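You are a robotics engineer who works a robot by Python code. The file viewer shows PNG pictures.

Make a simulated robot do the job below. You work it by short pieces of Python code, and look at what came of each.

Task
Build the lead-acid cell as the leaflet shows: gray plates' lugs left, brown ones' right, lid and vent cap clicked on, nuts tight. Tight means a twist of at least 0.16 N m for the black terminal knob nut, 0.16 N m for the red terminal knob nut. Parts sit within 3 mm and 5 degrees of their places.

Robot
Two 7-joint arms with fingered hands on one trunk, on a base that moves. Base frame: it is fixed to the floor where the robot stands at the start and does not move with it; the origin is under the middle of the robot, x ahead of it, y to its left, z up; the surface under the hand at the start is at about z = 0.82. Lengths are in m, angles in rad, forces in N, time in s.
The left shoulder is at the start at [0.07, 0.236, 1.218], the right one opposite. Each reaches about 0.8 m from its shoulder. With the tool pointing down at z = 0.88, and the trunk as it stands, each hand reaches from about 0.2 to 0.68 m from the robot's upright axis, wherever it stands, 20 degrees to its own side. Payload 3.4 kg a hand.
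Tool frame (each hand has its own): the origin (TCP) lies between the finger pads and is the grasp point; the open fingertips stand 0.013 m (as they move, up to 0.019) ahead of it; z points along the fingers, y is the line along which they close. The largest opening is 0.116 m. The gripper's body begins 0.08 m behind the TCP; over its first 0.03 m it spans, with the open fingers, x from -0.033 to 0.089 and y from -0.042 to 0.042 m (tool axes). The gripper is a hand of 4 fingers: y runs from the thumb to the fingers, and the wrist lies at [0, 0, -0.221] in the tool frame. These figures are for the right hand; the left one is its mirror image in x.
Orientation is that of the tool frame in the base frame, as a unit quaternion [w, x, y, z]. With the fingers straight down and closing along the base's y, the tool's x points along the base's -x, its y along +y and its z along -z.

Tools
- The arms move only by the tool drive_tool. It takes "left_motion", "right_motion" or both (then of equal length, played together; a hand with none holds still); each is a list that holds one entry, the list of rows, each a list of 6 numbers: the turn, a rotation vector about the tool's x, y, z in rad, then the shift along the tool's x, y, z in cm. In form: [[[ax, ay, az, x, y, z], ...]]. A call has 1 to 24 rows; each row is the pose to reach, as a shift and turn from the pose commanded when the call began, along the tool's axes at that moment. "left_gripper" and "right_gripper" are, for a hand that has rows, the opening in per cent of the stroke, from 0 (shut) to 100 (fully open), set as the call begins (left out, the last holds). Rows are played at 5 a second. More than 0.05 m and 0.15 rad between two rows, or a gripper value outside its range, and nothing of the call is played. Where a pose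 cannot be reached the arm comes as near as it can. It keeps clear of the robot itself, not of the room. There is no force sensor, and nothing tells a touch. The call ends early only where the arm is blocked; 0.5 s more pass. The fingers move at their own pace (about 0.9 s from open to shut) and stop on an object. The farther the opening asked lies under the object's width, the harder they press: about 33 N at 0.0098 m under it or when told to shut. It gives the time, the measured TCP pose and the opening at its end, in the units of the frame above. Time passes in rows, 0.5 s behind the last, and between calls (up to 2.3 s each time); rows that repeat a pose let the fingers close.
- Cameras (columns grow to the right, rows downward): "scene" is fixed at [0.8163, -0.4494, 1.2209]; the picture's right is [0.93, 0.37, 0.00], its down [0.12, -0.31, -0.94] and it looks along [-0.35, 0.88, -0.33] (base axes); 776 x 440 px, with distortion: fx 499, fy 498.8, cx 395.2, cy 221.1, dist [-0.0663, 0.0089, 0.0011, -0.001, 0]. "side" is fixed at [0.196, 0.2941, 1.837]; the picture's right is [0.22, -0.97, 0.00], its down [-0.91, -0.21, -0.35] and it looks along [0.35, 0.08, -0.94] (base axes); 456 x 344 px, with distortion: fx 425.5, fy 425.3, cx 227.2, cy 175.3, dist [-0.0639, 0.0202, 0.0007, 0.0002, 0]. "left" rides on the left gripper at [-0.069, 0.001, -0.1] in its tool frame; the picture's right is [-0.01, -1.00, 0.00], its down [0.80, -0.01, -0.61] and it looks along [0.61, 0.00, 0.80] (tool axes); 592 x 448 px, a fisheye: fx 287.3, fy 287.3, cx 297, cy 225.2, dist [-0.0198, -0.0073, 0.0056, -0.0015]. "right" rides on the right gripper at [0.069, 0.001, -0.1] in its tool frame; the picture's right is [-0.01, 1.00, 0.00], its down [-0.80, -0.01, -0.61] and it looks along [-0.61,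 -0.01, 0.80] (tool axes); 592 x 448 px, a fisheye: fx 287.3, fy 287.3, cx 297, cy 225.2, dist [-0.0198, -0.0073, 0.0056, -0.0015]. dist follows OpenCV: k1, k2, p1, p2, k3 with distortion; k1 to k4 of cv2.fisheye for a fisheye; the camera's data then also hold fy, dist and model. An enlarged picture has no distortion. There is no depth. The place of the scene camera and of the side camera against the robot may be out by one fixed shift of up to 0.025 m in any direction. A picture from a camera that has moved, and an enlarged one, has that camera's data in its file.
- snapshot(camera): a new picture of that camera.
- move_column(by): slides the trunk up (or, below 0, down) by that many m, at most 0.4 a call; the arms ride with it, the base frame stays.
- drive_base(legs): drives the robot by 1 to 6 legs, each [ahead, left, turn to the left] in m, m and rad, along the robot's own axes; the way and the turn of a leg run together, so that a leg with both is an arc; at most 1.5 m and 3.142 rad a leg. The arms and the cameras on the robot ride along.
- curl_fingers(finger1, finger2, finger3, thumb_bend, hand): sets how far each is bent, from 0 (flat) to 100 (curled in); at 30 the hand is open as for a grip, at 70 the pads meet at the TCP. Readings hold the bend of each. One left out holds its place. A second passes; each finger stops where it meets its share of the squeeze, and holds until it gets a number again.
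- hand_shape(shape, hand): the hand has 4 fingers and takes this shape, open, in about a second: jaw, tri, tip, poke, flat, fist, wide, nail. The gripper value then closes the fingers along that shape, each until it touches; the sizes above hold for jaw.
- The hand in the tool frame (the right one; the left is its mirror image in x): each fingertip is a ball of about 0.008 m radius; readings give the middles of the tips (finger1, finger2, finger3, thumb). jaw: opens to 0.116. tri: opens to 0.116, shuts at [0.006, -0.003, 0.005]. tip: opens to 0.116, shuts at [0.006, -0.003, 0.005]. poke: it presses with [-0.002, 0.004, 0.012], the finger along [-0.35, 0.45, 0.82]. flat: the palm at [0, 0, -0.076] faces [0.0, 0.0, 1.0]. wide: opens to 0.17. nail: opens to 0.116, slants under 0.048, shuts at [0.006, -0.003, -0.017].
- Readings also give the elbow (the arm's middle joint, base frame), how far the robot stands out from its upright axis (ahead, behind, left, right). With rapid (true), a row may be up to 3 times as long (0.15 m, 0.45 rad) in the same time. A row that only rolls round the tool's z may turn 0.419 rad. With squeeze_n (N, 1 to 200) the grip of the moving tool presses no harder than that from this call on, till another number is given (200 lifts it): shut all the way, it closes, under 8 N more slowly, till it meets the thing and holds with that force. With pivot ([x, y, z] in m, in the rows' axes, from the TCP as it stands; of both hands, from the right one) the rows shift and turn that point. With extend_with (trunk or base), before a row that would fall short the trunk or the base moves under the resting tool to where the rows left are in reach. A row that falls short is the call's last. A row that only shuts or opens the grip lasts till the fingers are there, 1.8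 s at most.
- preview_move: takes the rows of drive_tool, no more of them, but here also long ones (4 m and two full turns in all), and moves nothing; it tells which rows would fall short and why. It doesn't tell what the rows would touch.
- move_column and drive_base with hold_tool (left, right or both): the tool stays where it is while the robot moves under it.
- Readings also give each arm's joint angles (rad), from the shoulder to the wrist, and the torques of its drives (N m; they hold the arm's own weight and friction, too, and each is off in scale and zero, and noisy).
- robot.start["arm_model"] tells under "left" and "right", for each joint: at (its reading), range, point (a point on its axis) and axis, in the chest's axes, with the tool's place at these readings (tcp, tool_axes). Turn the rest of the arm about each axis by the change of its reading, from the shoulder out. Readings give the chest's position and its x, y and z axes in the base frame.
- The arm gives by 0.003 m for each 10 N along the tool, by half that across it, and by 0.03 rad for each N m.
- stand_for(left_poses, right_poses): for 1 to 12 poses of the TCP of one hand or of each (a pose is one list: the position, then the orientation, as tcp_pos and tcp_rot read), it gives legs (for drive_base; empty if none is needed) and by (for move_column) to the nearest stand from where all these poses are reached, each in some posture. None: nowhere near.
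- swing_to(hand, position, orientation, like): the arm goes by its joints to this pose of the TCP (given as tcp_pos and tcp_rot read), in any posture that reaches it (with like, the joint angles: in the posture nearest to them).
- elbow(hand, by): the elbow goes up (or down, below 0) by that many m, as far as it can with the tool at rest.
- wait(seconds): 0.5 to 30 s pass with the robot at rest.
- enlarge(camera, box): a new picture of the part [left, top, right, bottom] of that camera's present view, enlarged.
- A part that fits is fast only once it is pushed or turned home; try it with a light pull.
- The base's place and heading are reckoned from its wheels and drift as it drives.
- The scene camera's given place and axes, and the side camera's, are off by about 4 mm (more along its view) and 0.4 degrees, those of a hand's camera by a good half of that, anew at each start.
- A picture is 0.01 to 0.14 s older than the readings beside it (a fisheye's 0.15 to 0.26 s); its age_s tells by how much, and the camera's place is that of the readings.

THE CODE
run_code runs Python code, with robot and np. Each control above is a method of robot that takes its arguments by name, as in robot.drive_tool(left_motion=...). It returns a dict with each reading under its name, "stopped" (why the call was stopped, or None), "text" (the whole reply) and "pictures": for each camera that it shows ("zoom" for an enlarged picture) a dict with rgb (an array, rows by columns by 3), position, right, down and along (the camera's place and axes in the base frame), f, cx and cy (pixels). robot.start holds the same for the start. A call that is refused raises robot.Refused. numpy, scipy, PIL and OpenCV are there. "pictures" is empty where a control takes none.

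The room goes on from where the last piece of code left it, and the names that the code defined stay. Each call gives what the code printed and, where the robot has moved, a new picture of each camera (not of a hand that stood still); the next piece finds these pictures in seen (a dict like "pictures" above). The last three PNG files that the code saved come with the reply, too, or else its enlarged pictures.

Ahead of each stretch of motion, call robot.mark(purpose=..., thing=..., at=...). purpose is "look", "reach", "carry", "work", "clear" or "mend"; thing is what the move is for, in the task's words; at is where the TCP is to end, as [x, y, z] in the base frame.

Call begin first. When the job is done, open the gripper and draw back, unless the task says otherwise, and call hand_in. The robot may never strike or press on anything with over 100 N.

Request:
begin()

```text
The code runs in /workdir/runs/start0.
time_s: 0.0
left_tcp_pos: [0.3897, 0.4429, 1.1379]
left_tcp_rot: [0.0, 0.0, 1.0, -0.001]
left_finger_gap: 0.1159
left_shape: jaw
left_bend: [30.0, 30.0, 30.0, 30.0]
left_fingertips: [[-0.0195, 0.0662, 0.0053], [0.0194, 0.0662, 0.0049], [0.0195, -0.066, 0.0053], [-0.0189, -0.0662, 0.0046]]
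left_joint angles: [-0.021, 1.772, 0.326, 1.805, 1.843, -1.812, 1.873]
left_joint torques: [6.55, 9.66, 6.01, -1.62, 0.0, 0.03, 0.0]
left_elbow: [0.0994, 0.5035, 1.2823]
right_tcp_pos: [0.4745, 0.0165, 1.1553]
right_tcp_rot: [0.0, 0.0, 1.0, -0.001]
right_finger_gap: 0.1157
right_shape: jaw
right_bend: [30.0, 30.0, 30.0, 30.0]
right_fingertips: [[0.0197, 0.0655, 0.0044], [-0.0193, 0.0655, 0.0046], [-0.0195, -0.0656, 0.005], [0.0189, -0.0668, 0.0054]]
right_joint angles: [1.639, 0.077, -1.134, 1.271, 1.503, -2.012, -0.379]
right_joint torques: [18.2, 0.21, 3.42, 1.75, 0.03, -0.14, -0.05]
right_elbow: [0.3411, -0.2321, 1.2486]
trunk travel left (down, up): [-0.725, 0.215]
robot x, y, heading: [-0.0028, 0.0011, -0.001]
stands out: [0.521, 0.263, 0.569, 0.301]
chest position: [0.0032, 0.0013, 1.2179]
chest axes: [[1.0, 0.0, -0.0025], [0.0, 1.0, -0.0017], [0.0025, 0.0017, 1.0]]
at 0 s; pictures: scene, right, left, side
```

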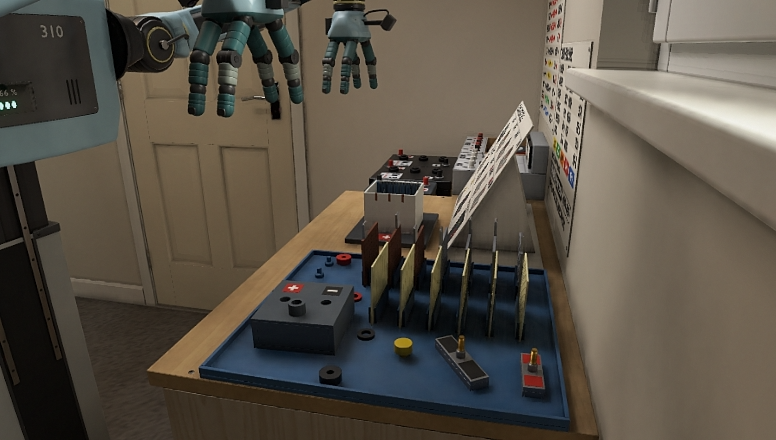

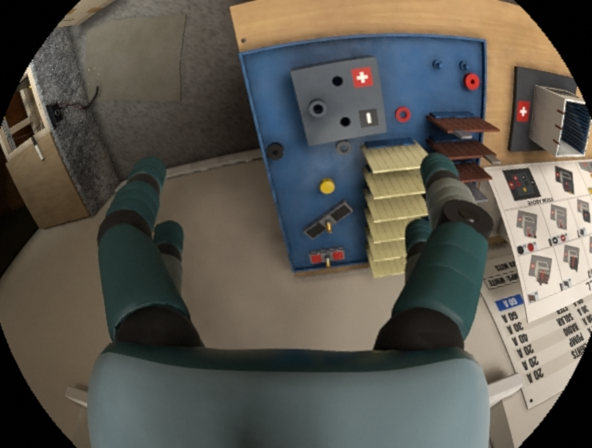

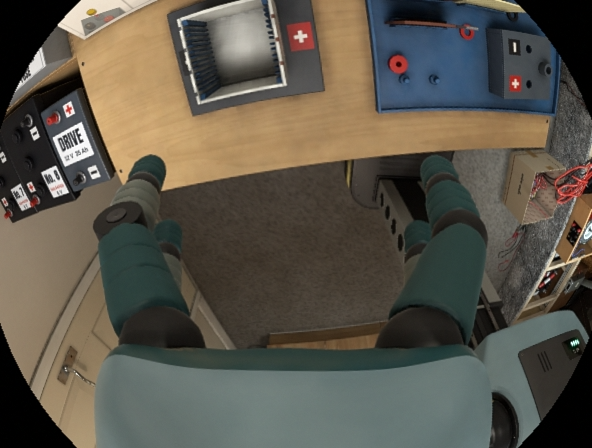

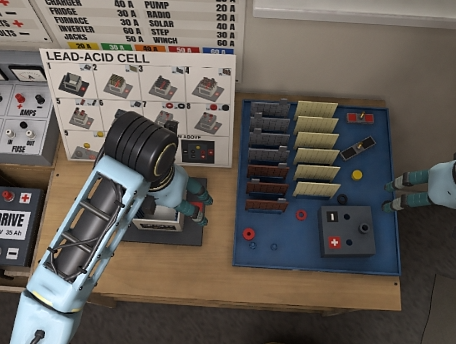

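```python
from PIL import Image
import cv2
print(robot.start.keys())
print(robot.start["arm_model"])
for k,v in robot.start["pictures"].items():
    print(k, {a:(b if a!='rgb' else b.shape) for a,b in v.items()})
r=robot.enlarge(camera="side", box=[35,45,240,175])
print(r['text'])
print({a:(b if a!='rgb' else b.shape) for a,b in r['pictures']['zoom'].items()})
r=robot.enlarge(camera="right", box=[470,150,592,320])
r=robot.enlarge(camera="side", box=[225,90,405,280])
```

```text
dict_keys(['stopped', 'text', 'time_s', 'left_tcp_pos', 'left_tcp_rot', 'left_finger_gap', 'left_shape', 'left_bend', 'left_fingertips', 'left_joint angles', 'left_joint torques', 'left_elbow', 'right_tcp_pos', 'right_tcp_rot', 'right_finger_gap', 'right_shape', 'right_bend', 'right_fingertips', 'right_joint angles', 'right_joint torques', 'right_elbow', 'trunk travel left (down, up)', 'robot x, y, heading', 'stands out', 'chest position', 'chest axes', 'pictures', 'arm_model'])
{'left': {'at': [-0.02025, 1.77151, 0.32638, 1.80554, 1.84359, -1.81252, 1.87344], 'range': [[-1.15192, 2.96706], [-0.40143, 2.56563], [-2.56563, 2.56563], [0.03491, 2.51327], [-2.86234, 2.86234], [-2.00713, 2.00713], [-3.00197, 3.00197]], 'point': [[0.0669, 0.1671, 0.0005], [0.0669, 0.234, 0.0007], [0.0672, 0.3144, 0.0171], [0.0952, 0.5001, 0.0641], [0.1915, 0.4988, 0.0953], [0.3826, 0.4388, 0.1453], [0.3828, 0.439, 0.0903]], 'axis': [[0.0, -1.0, -0.0017], [0.9998, 0.0, -0.0177], [-0.0035, -0.9796, -0.2009], [0.3041, 0.1904, -0.9334], [-0.9257, 0.2904, -0.2424], [-0.2986, -0.9544, -0.0032], [-0.004, -0.0022, 1.0]], 'slides': [False, False, False, False, False, False, False], 'tcp': [0.3835, 0.4393, -0.0761], 'tool_axes': [[-1.0, 0.0006, -0.004], [0.0006, 1.0, 0.0022], [0.004, 0.0022, -1.0]]}, 'right': {'at': [1.63974, 0.07714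, -1.13394, 1.27025, 1.50186, -2.01202, -0.37821], 'range': [[-1.15192, 2.96706], [-0.40143, 2.56563], [-2.56563, 2.56563], [0.03491, 2.51327], [-2.86234, 2.86234], [-2.00713, 2.00713], [-3.00197, 3.00197]], 'point': [[0.0669, -0.1712, 0.0], [0.0669, -0.2381, -0.0001], [0.1485, -0.2445, 0.0057], [0.34, -0.2334, 0.0316], [0.3992, -0.1617, 0.0717], [0.4678, 0.0116, 0.1605], [0.468, 0.0117, 0.1055]], 'axis': [[0.0, -1.0, -0.0017], [0.0714, 0.0017, -0.9974], [0.9945, -0.0773, 0.071], [-0.0972, -0.4234, 0.9007], [0.3322, 0.8393, 0.4304], [0.9293, -0.3694, 0.0031], [0.0042, 0.0023, -1.0]], 'slides': [False, False, False, False, False, False, False], 'tcp': [0.4687, 0.0121, -0.0609], 'tool_axes': [[-1.0, 0.0001, -0.0042], [0.0001, 1.0, 0.0023], [0.0042, 0.0023, -1.0]]}}
scene {'position': array([ 0.8163, -0.4494,  1.2209]), 'right': array([0.93  , 0.3676, 0.    ]), 'down': array([ 0.1211, -0.3064, -0.9442]), 'along': array([-0.3471,  0.8781, -0.3294]), 'f': 499.0, 'cx': 395.2, 'cy': 221.1, 'fy': 498.8, 'dist': array([-0.0663,  0.0089,  0.0011, -0.001 ,  0.    ]), 'model': 'radial', 'age_s': 0.095, 'rgb': (440, 776, 3)}
right {'position': array([0.4067, 0.0164, 1.2556]), 'right': array([ 8.e-03,  1.e+00, -9.e-04]), 'down': array([ 0.7953, -0.0059,  0.6062]), 'along': array([ 0.6062, -0.0055, -0.7953]), 'f': 287.3, 'cx': 297.0, 'cy': 225.2, 'fy': 287.3, 'dist': array([-0.0198, -0.0073,  0.0056, -0.0015]), 'model': 'fisheye', 'age_s': 0.239, 'rgb': (448, 592, 3)}
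left {'position': array([0.4582, 0.4445, 1.2386]), 'right': array([ 0.0096, -1.    ,  0.0022]), 'down': array([-0.7941, -0.0062,  0.6077]), 'along': array([-0.6077, -0.0076, -0.7941]), 'f': 287.3, 'cx': 297.0, 'cy': 225.2, 'fy': 287.3, 'dist': array([-0.0198, -0.0073,  0.0056, -0.0015]), 'model': 'fisheye', 'age_s': 0.169, 'rgb': (448, 592, 3)}
side {'position': array([0.196 , 0.2941, 1.837 ]), 'right': array([ 0.2238, -0.9746,  0.    ]), 'down': array([-0.9115, -0.2093, -0.3542]), 'along': array([ 0.3452,  0.0793, -0.9352]), 'f': 425.5, 'cx': 227.2, 'cy': 175.3, 'fy': 425.3, 'dist': array([-0.0639,  0.0202,  0.0007,  0.0002,  0.    ]), 'model': 'radial', 'age_s': 0.111, 'rgb': (344, 456, 3)}
2.18 times; it has an f, cx and cy of its own
{'position': array([0.196 , 0.2941, 1.837 ]), 'right': array([ 0.2238, -0.9746,  0.    ]), 'down': array([-0.9115, -0.2093, -0.3542]), 'along': array([ 0.3452,  0.0793, -0.9352]), 'f': 929.7, 'cx': 427.7, 'cy': 318.9, 'age_s': 0.111, 'rgb': (347, 456, 3)}
at 0 s; pictures: 002_zoom.png, 003_zoom.png, 004_zoom.png
```

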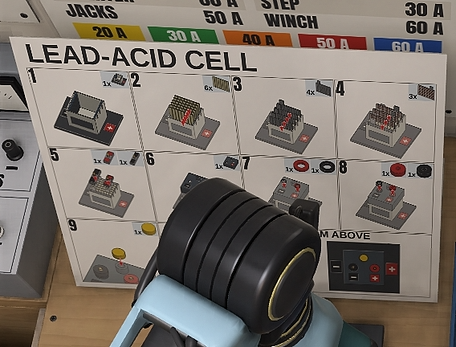

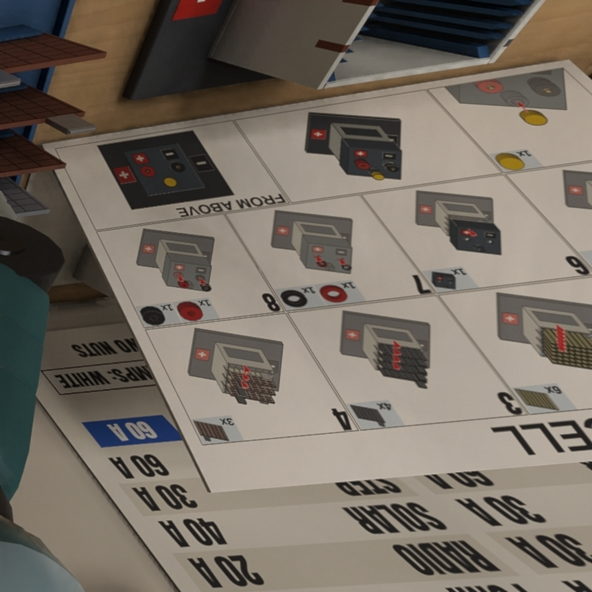

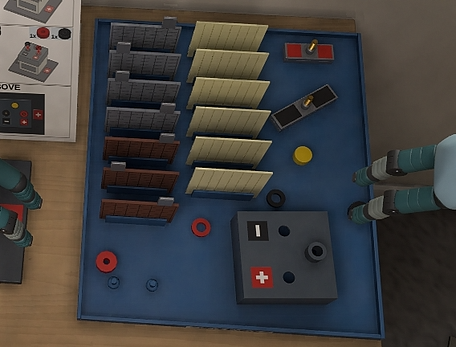

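```python
def Z(cam, box, name=None):
    r=robot.enlarge(camera=cam, box=box)
    p=r['pictures']['zoom']
    return p
def save(img,name,scale=1):
    im=Image.fromarray(np.ascontiguousarray(img))
    if scale!=1: im=im.resize((int(im.width*scale),int(im.height*scale)),Image.LANCZOS)
    im.save(name)
ps=[Z('side',b) for b in ([45,62,120,120],[95,62,170,120],[135,62,210,120],[165,62,240,120])]
save(np.hstack([ps[0]['rgb'][:340],ps[1]['rgb'][:340]]),'a.png',1.7)
save(np.hstack([ps[2]['rgb'][:340],ps[3]['rgb'][:340]]),'b.png',1.7)
ps=[Z('side',b) for b in ([45,98,120,156],[165,98,240,172])]
print([p['rgb'].shape for p in ps])
save(np.hstack([ps[0]['rgb'][:340],ps[1]['rgb'][:340]]),'c.png',1.7)
```

```text
[(347, 456, 3), (347, 456, 3)]
at 0 s; pictures: a.png, b.png, c.png
```

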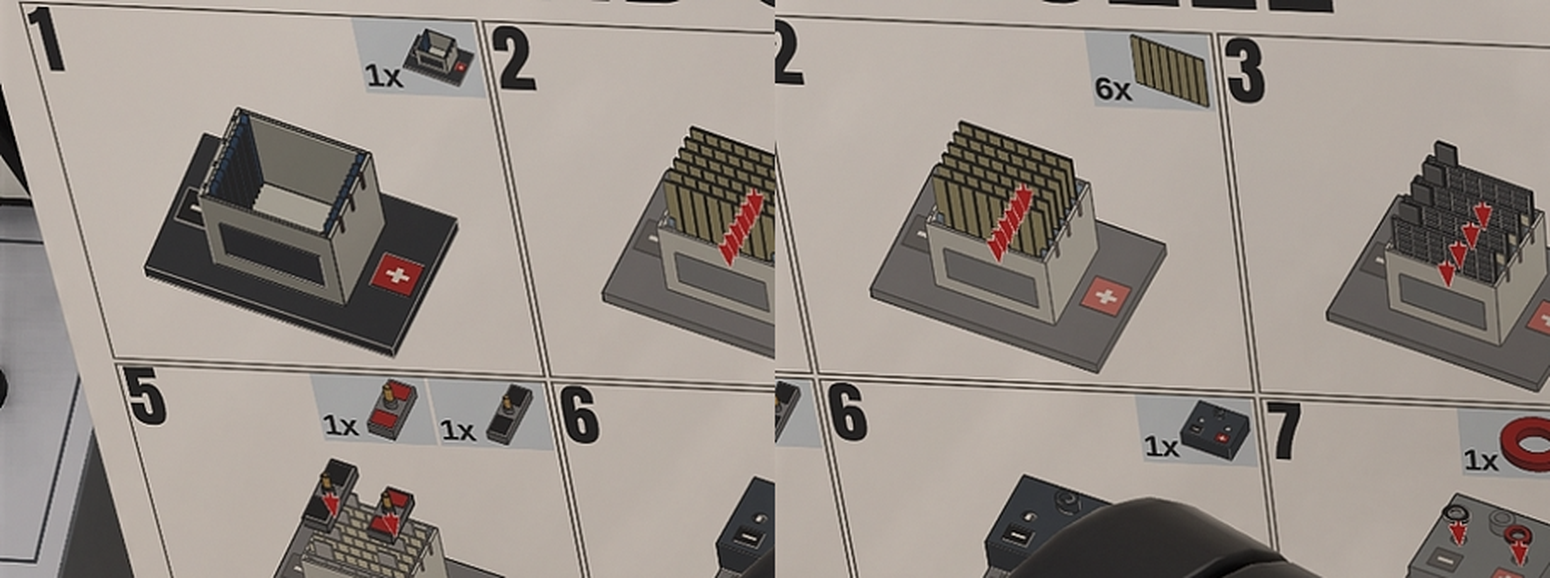

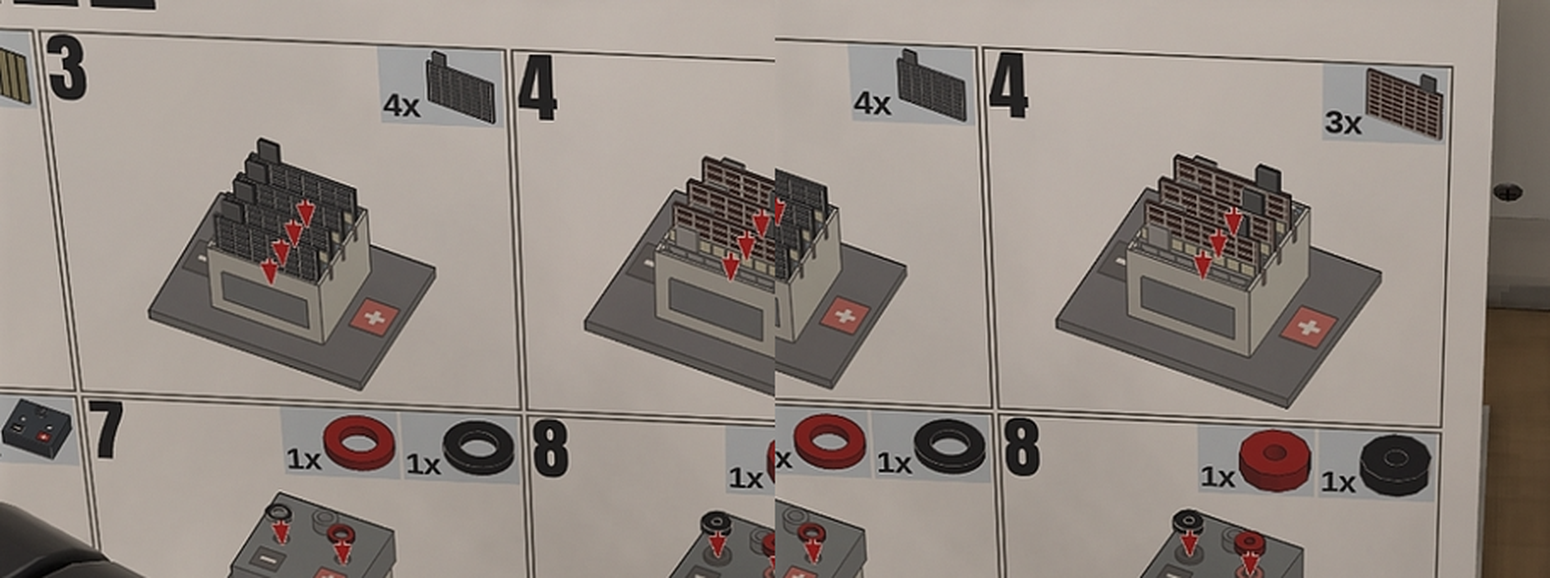

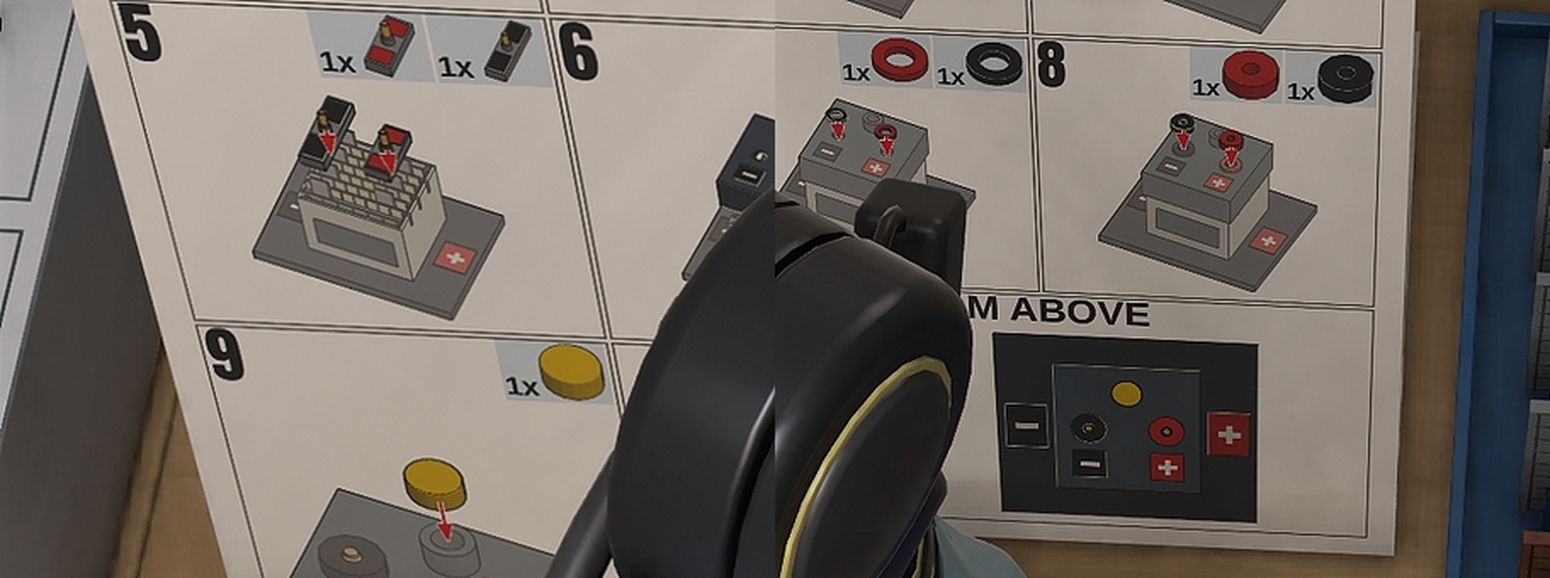

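```python
P={}
P['L_case']=Z('left',[160,0,330,130])
P['S_case']=Z('scene',[335,165,455,255])
P['S_rack']=Z('scene',[345,205,545,345])
for k in ['L_case','S_case','S_rack']:
    print(k,{a:(b if a!='rgb' else b.shape) for a,b in P[k].items()})
    save(P[k]['rgb'],k+'.png',1.7)
```

```text
L_case {'position': array([0.4582, 0.4445, 1.2386]), 'right': array([ 0.0096, -1.    ,  0.0022]), 'down': array([-0.7941, -0.0062,  0.6077]), 'along': array([-0.6077, -0.0076, -0.7941]), 'f': 690.9, 'cx': 487.8, 'cy': 816.5, 'age_s': 0.169, 'rgb': (592, 592, 3)}
S_case {'position': array([ 0.8163, -0.4494,  1.2209]), 'right': array([0.93  , 0.3676, 0.    ]), 'down': array([ 0.1211, -0.3064, -0.9442]), 'along': array([-0.3471,  0.8781, -0.3294]), 'f': 2449.0, 'cx': 388.8, 'cy': 276.0, 'age_s': 0.095, 'rgb': (443, 776, 3)}
S_rack {'position': array([ 0.8163, -0.4494,  1.2209]), 'right': array([0.93  , 0.3676, 0.    ]), 'down': array([ 0.1211, -0.3064, -0.9442]), 'along': array([-0.3471,  0.8781, -0.3294]), 'f': 1561.9, 'cx': 229.8, 'cy': 50.8, 'age_s': 0.095, 'rgb': (443, 776, 3)}
at 0 s; pictures: L_case.png, S_case.png, S_rack.png
```

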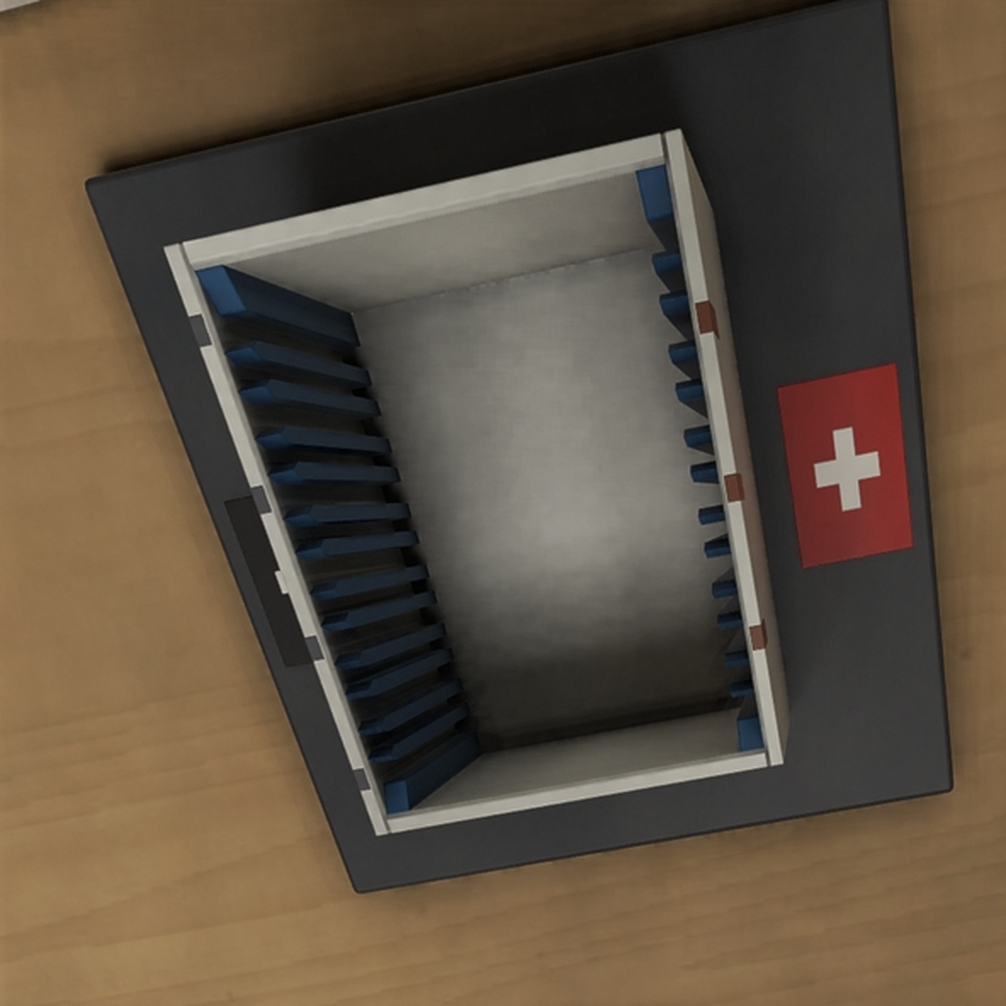

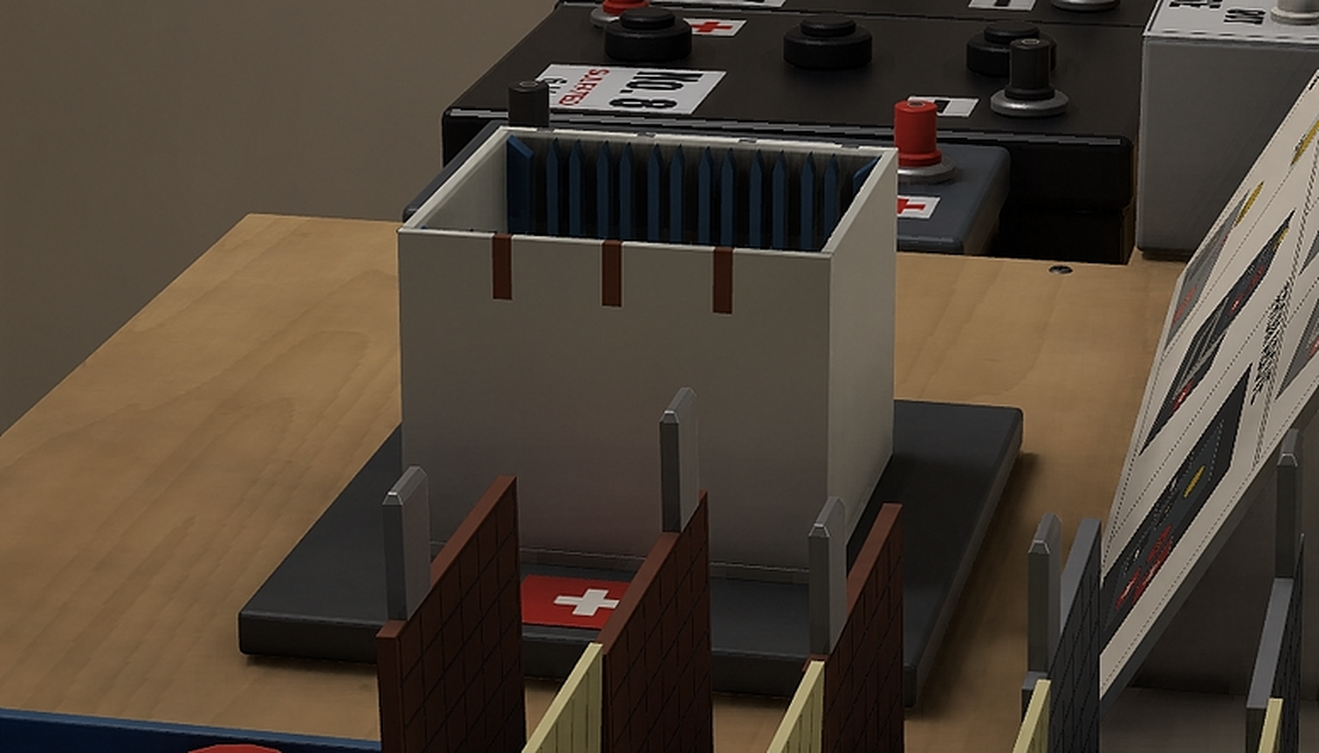

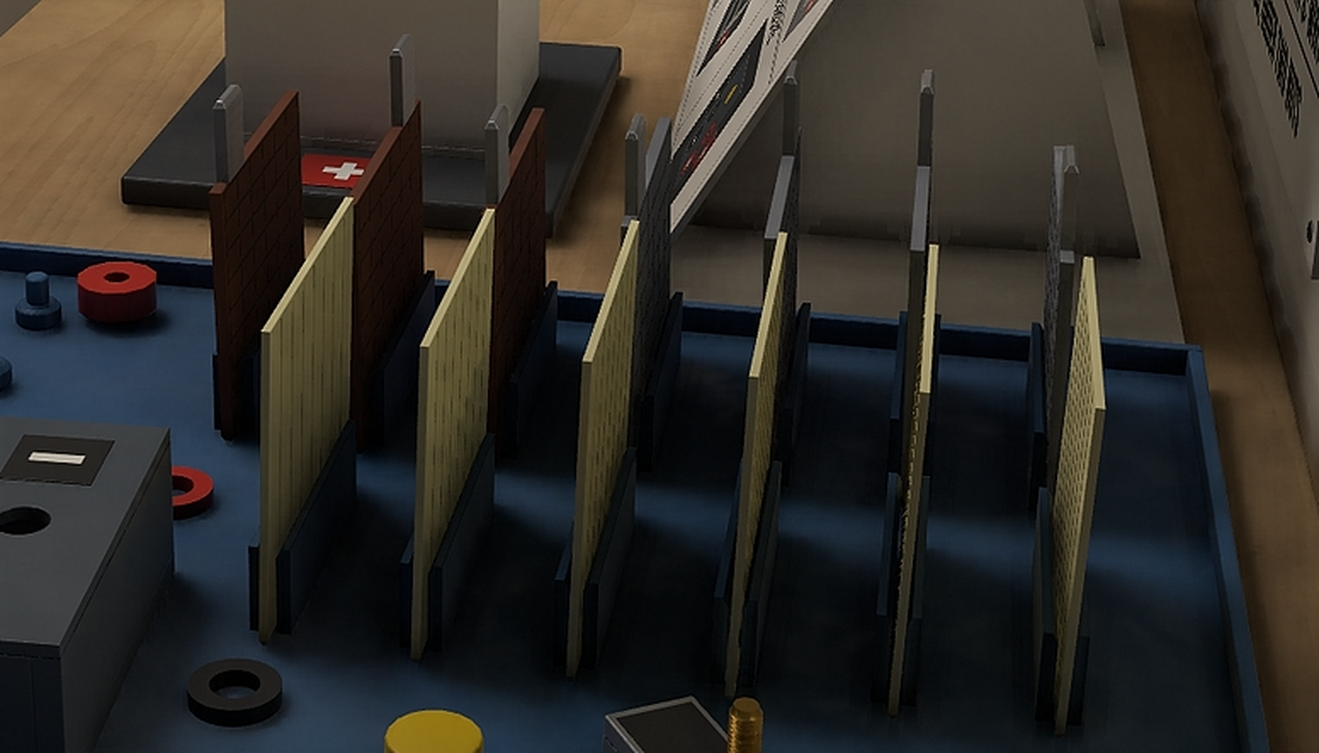

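```python
P['S_lid']=Z('scene',[235,245,395,365])
P['S_strap']=Z('scene',[385,320,565,410])
P['R_tray']=Z('right',[250,30,500,280])
for k in ['S_lid','S_strap','R_tray']:
    print(k,{a:(b if a!='rgb' else b.shape) for a,b in P[k].items()})
    save(P[k]['rgb'],k+'.png',1.7)
```

```text
S_lid {'position': array([ 0.8163, -0.4494,  1.2209]), 'right': array([0.93  , 0.3676, 0.    ]), 'down': array([ 0.1211, -0.3064, -0.9442]), 'along': array([-0.3471,  0.8781, -0.3294]), 'f': 1816.5, 'cx': 682.9, 'cy': -87.2, 'age_s': 0.095, 'rgb': (443, 776, 3)}
S_strap {'position': array([ 0.8163, -0.4494,  1.2209]), 'right': array([0.93  , 0.3676, 0.    ]), 'down': array([ 0.1211, -0.3064, -0.9442]), 'along': array([-0.3471,  0.8781, -0.3294]), 'f': 2115.6, 'cx': 43.0, 'cy': -396.1, 'age_s': 0.095, 'rgb': (443, 776, 3)}
R_tray {'position': array([0.4067, 0.0164, 1.2556]), 'right': array([ 8.e-03,  1.e+00, -9.e-04]), 'down': array([ 0.7953, -0.0059,  0.6062]), 'along': array([ 0.6062, -0.0055, -0.7953]), 'f': 444.6, 'cx': 88.8, 'cy': 484.7, 'age_s': 0.239, 'rgb': (592, 592, 3)}
at 0 s; pictures: S_lid.png, S_strap.png, R_tray.png
```

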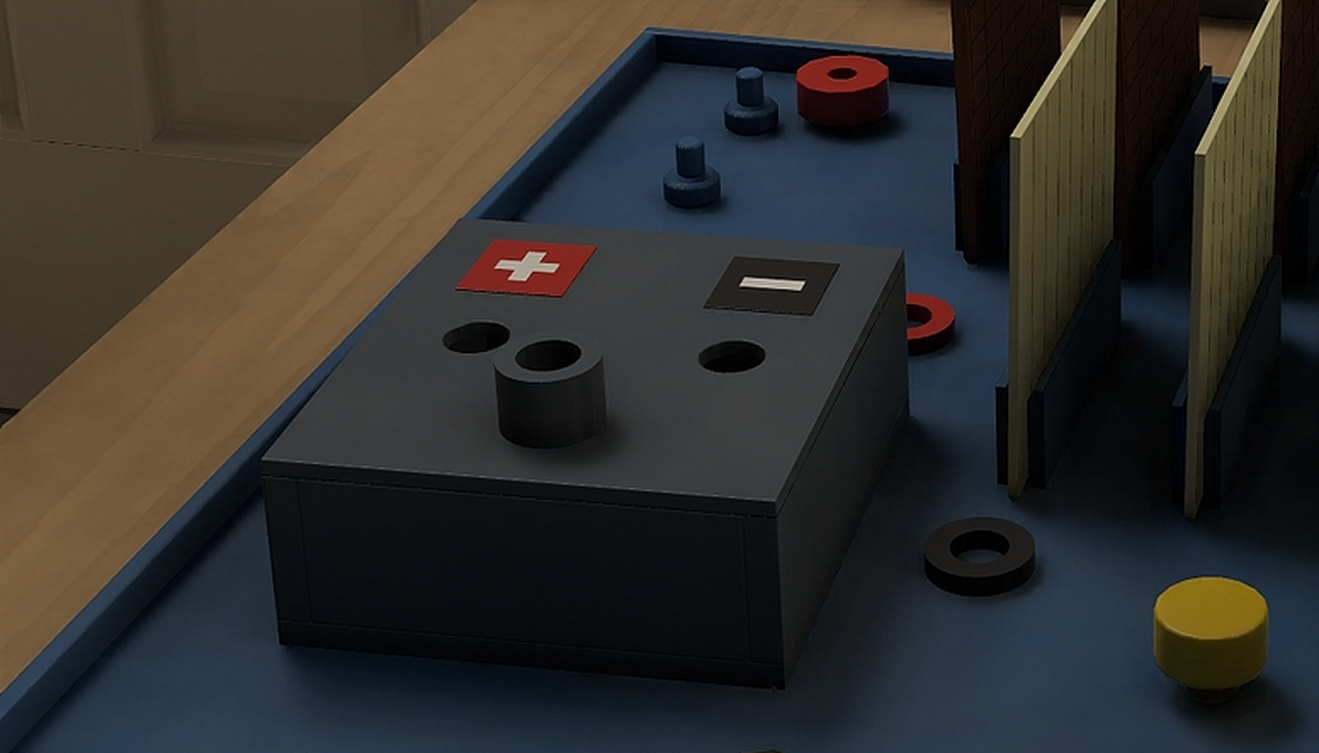

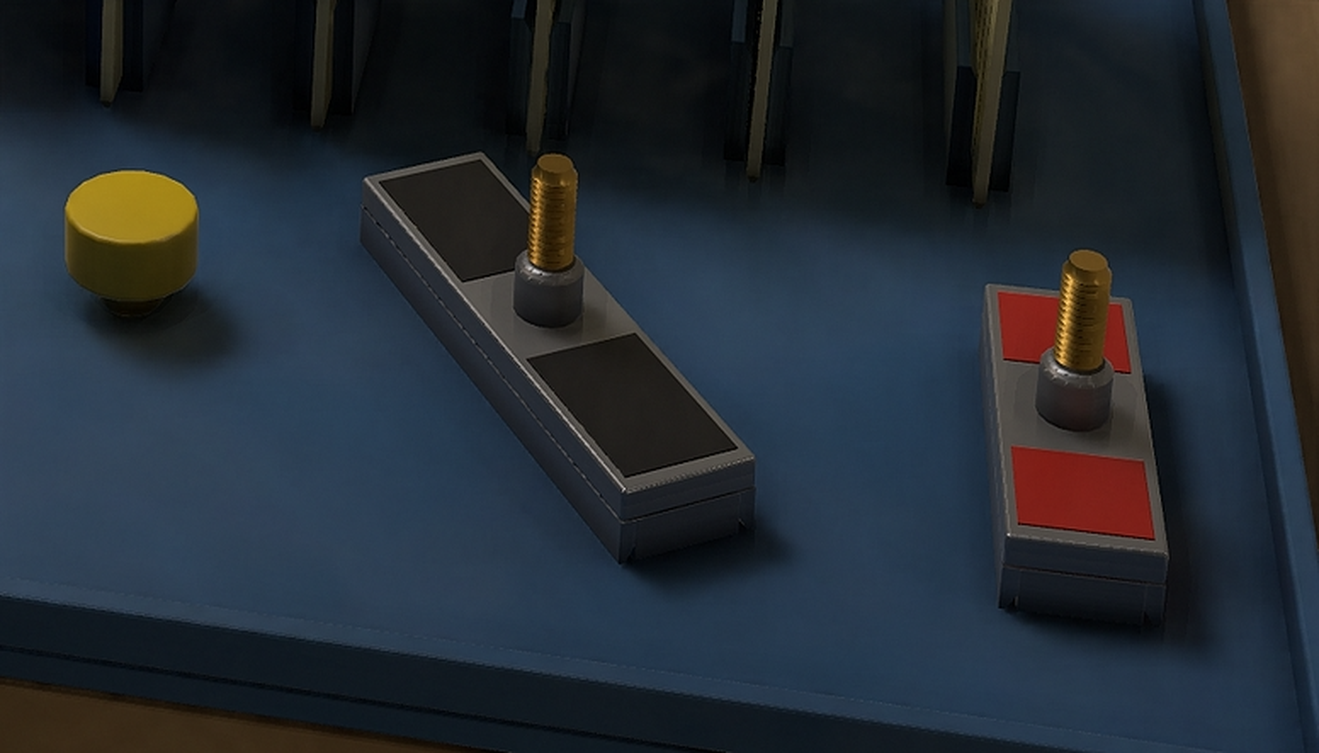

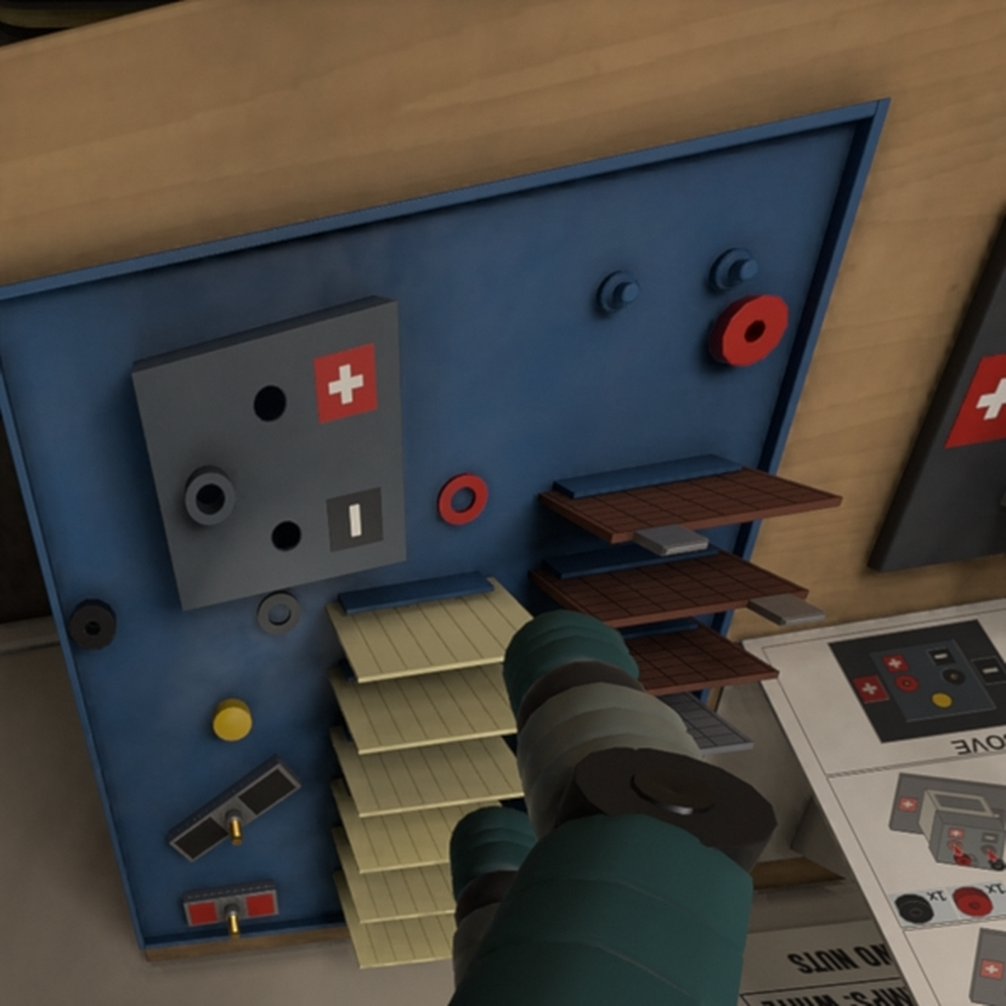

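```python
from scipy.spatial.transform import Rotation as Rot
from scipy.optimize import least_squares
np.set_printoptions(precision=4,suppress=True,linewidth=160)
def camR(p):
    R=np.array([p['right'],p['down'],p['along']],float).T
    U,_,Vt=np.linalg.svd(R); return U@Vt
def ray_c(p,u,v):
    x=(u-p['cx'])/p['f']; y=(v-p['cy'])/p.get('fy',p['f'])
    m=p.get('model')
    if m=='fisheye':
        k=p['dist']; td=np.hypot(x,y); t=td
        for i in range(20): t=td/(1+k[0]*t**2+k[1]*t**4+k[2]*t**6+k[3]*t**8)
        s=np.sin(t)/max(td,1e-9); return np.array([x*s,y*s,np.cos(t)])
    if m=='radial':
        q=cv2.undistortPoints(np.array([[[x,y]]],float),np.eye(3),np.array(p['dist']))[0,0]; x,y=q
    d=np.array([x,y,1.]); return d/np.linalg.norm(d)
def proj_c(p,Xc):
    Xc=np.atleast_2d(Xc); m=p.get('model')
    if m=='fisheye':
        k=p['dist']; r=np.hypot(Xc[:,0],Xc[:,1]); t=np.arctan2(r,Xc[:,2]); td=t*(1+k[0]*t**2+k[1]*t**4+k[2]*t**6+k[3]*t**8)
        x=Xc[:,0]/r*td; y=Xc[:,1]/r*td
    else:
        x=Xc[:,0]/Xc[:,2]; y=Xc[:,1]/Xc[:,2]
        if m=='radial':
            k1,k2,p1,p2,k3=p['dist']; r2=x*x+y*y; s=1+k1*r2+k2*r2**2+k3*r2**3
            x,y=x*s+2*p1*x*y+p2*(r2+2*x*x), y*s+p1*(r2+2*y*y)+2*p2*x*y
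    return np.stack([x*p['f']+p['cx'],y*p.get('fy',p['f'])+p['cy']],1)
def ray(p,u,v): return np.array(p['position'],float), camR(p)@ray_c(p,u,v)
def proj(p,X): return proj_c(p,(np.atleast_2d(X)-p['position'])@camR(p))
def onz(p,u,v,z):
    o,d=ray(p,u,v); return o+d*(z-o[2])/d[2]
def tri(rays):
    A=np.zeros((3,3));b=np.zeros(3)
    for o,d in rays:
        M=np.eye(3)-np.outer(d,d);A+=M;b+=M@o
    X=np.linalg.solve(A,b)
    return X,[np.linalg.norm(np.cross(X-o,d)) for o,d in rays]
def us(u,v,s=1.7): return ((u+.5)/s-.5,(v+.5)/s-.5)
cL=[(164,247),(682,129),(783,763),(376,834)]
cS=[(897,149),(831,254),(399,231),(499,126)]
for a,b in zip(cL,cS):
    print(tri([ray(P['L_case'],*us(*a)),ray(P['S_case'],*us(*b))]))
# lid
lR=[(398,302),(407,559),(183,609),(132,375)]
lS=[(461,218),(903,249),(777,502),(261,460)]
for a,b in zip(lR,lS):
    print(tri([ray(P['R_tray'],*us(*a)),ray(P['S_lid'],*us(*b))]))
P['D_tray']=Z('side',[225,90,405,280])
P['L_tray']=Z('left',[360,0,570,130])
save(P['D_tray']['rgb'],'a.png',3); save(P['L_tray']['rgb'],'b.png',2)
```

```text
(array([0.4877, 0.5637, 0.9407]), [np.float64(0.0049316064329304275), np.float64(0.00493160643293056)])
(array([0.5034, 0.4682, 0.9393]), [np.float64(0.005352204114848157), np.float64(0.005352204114848111)])
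(array([0.4001, 0.4507, 0.9367]), [np.float64(0.008662725369626239), np.float64(0.008662725369626362)])
(array([0.3848, 0.5469, 0.9394]), [np.float64(0.008532396816383937), np.float64(0.008532396816384059)])
(array([0.421 , 0.109 , 0.8984]), [np.float64(0.004164593339489393), np.float64(0.004164593339489408)])
(array([0.5225, 0.1342, 0.8967]), [np.float64(0.0018671461290733443), np.float64(0.0018671461290732903)])
(array([0.5466, 0.029 , 0.8937]), [np.float64(0.0025568556115909513), np.float64(0.0025568556115909595)])
(array([0.4441, 0.0041, 0.8951]), [np.float64(0.005509137950415103), np.float64(0.005509137950415036)])
at 0 s; pictures: a.png, b.png
```

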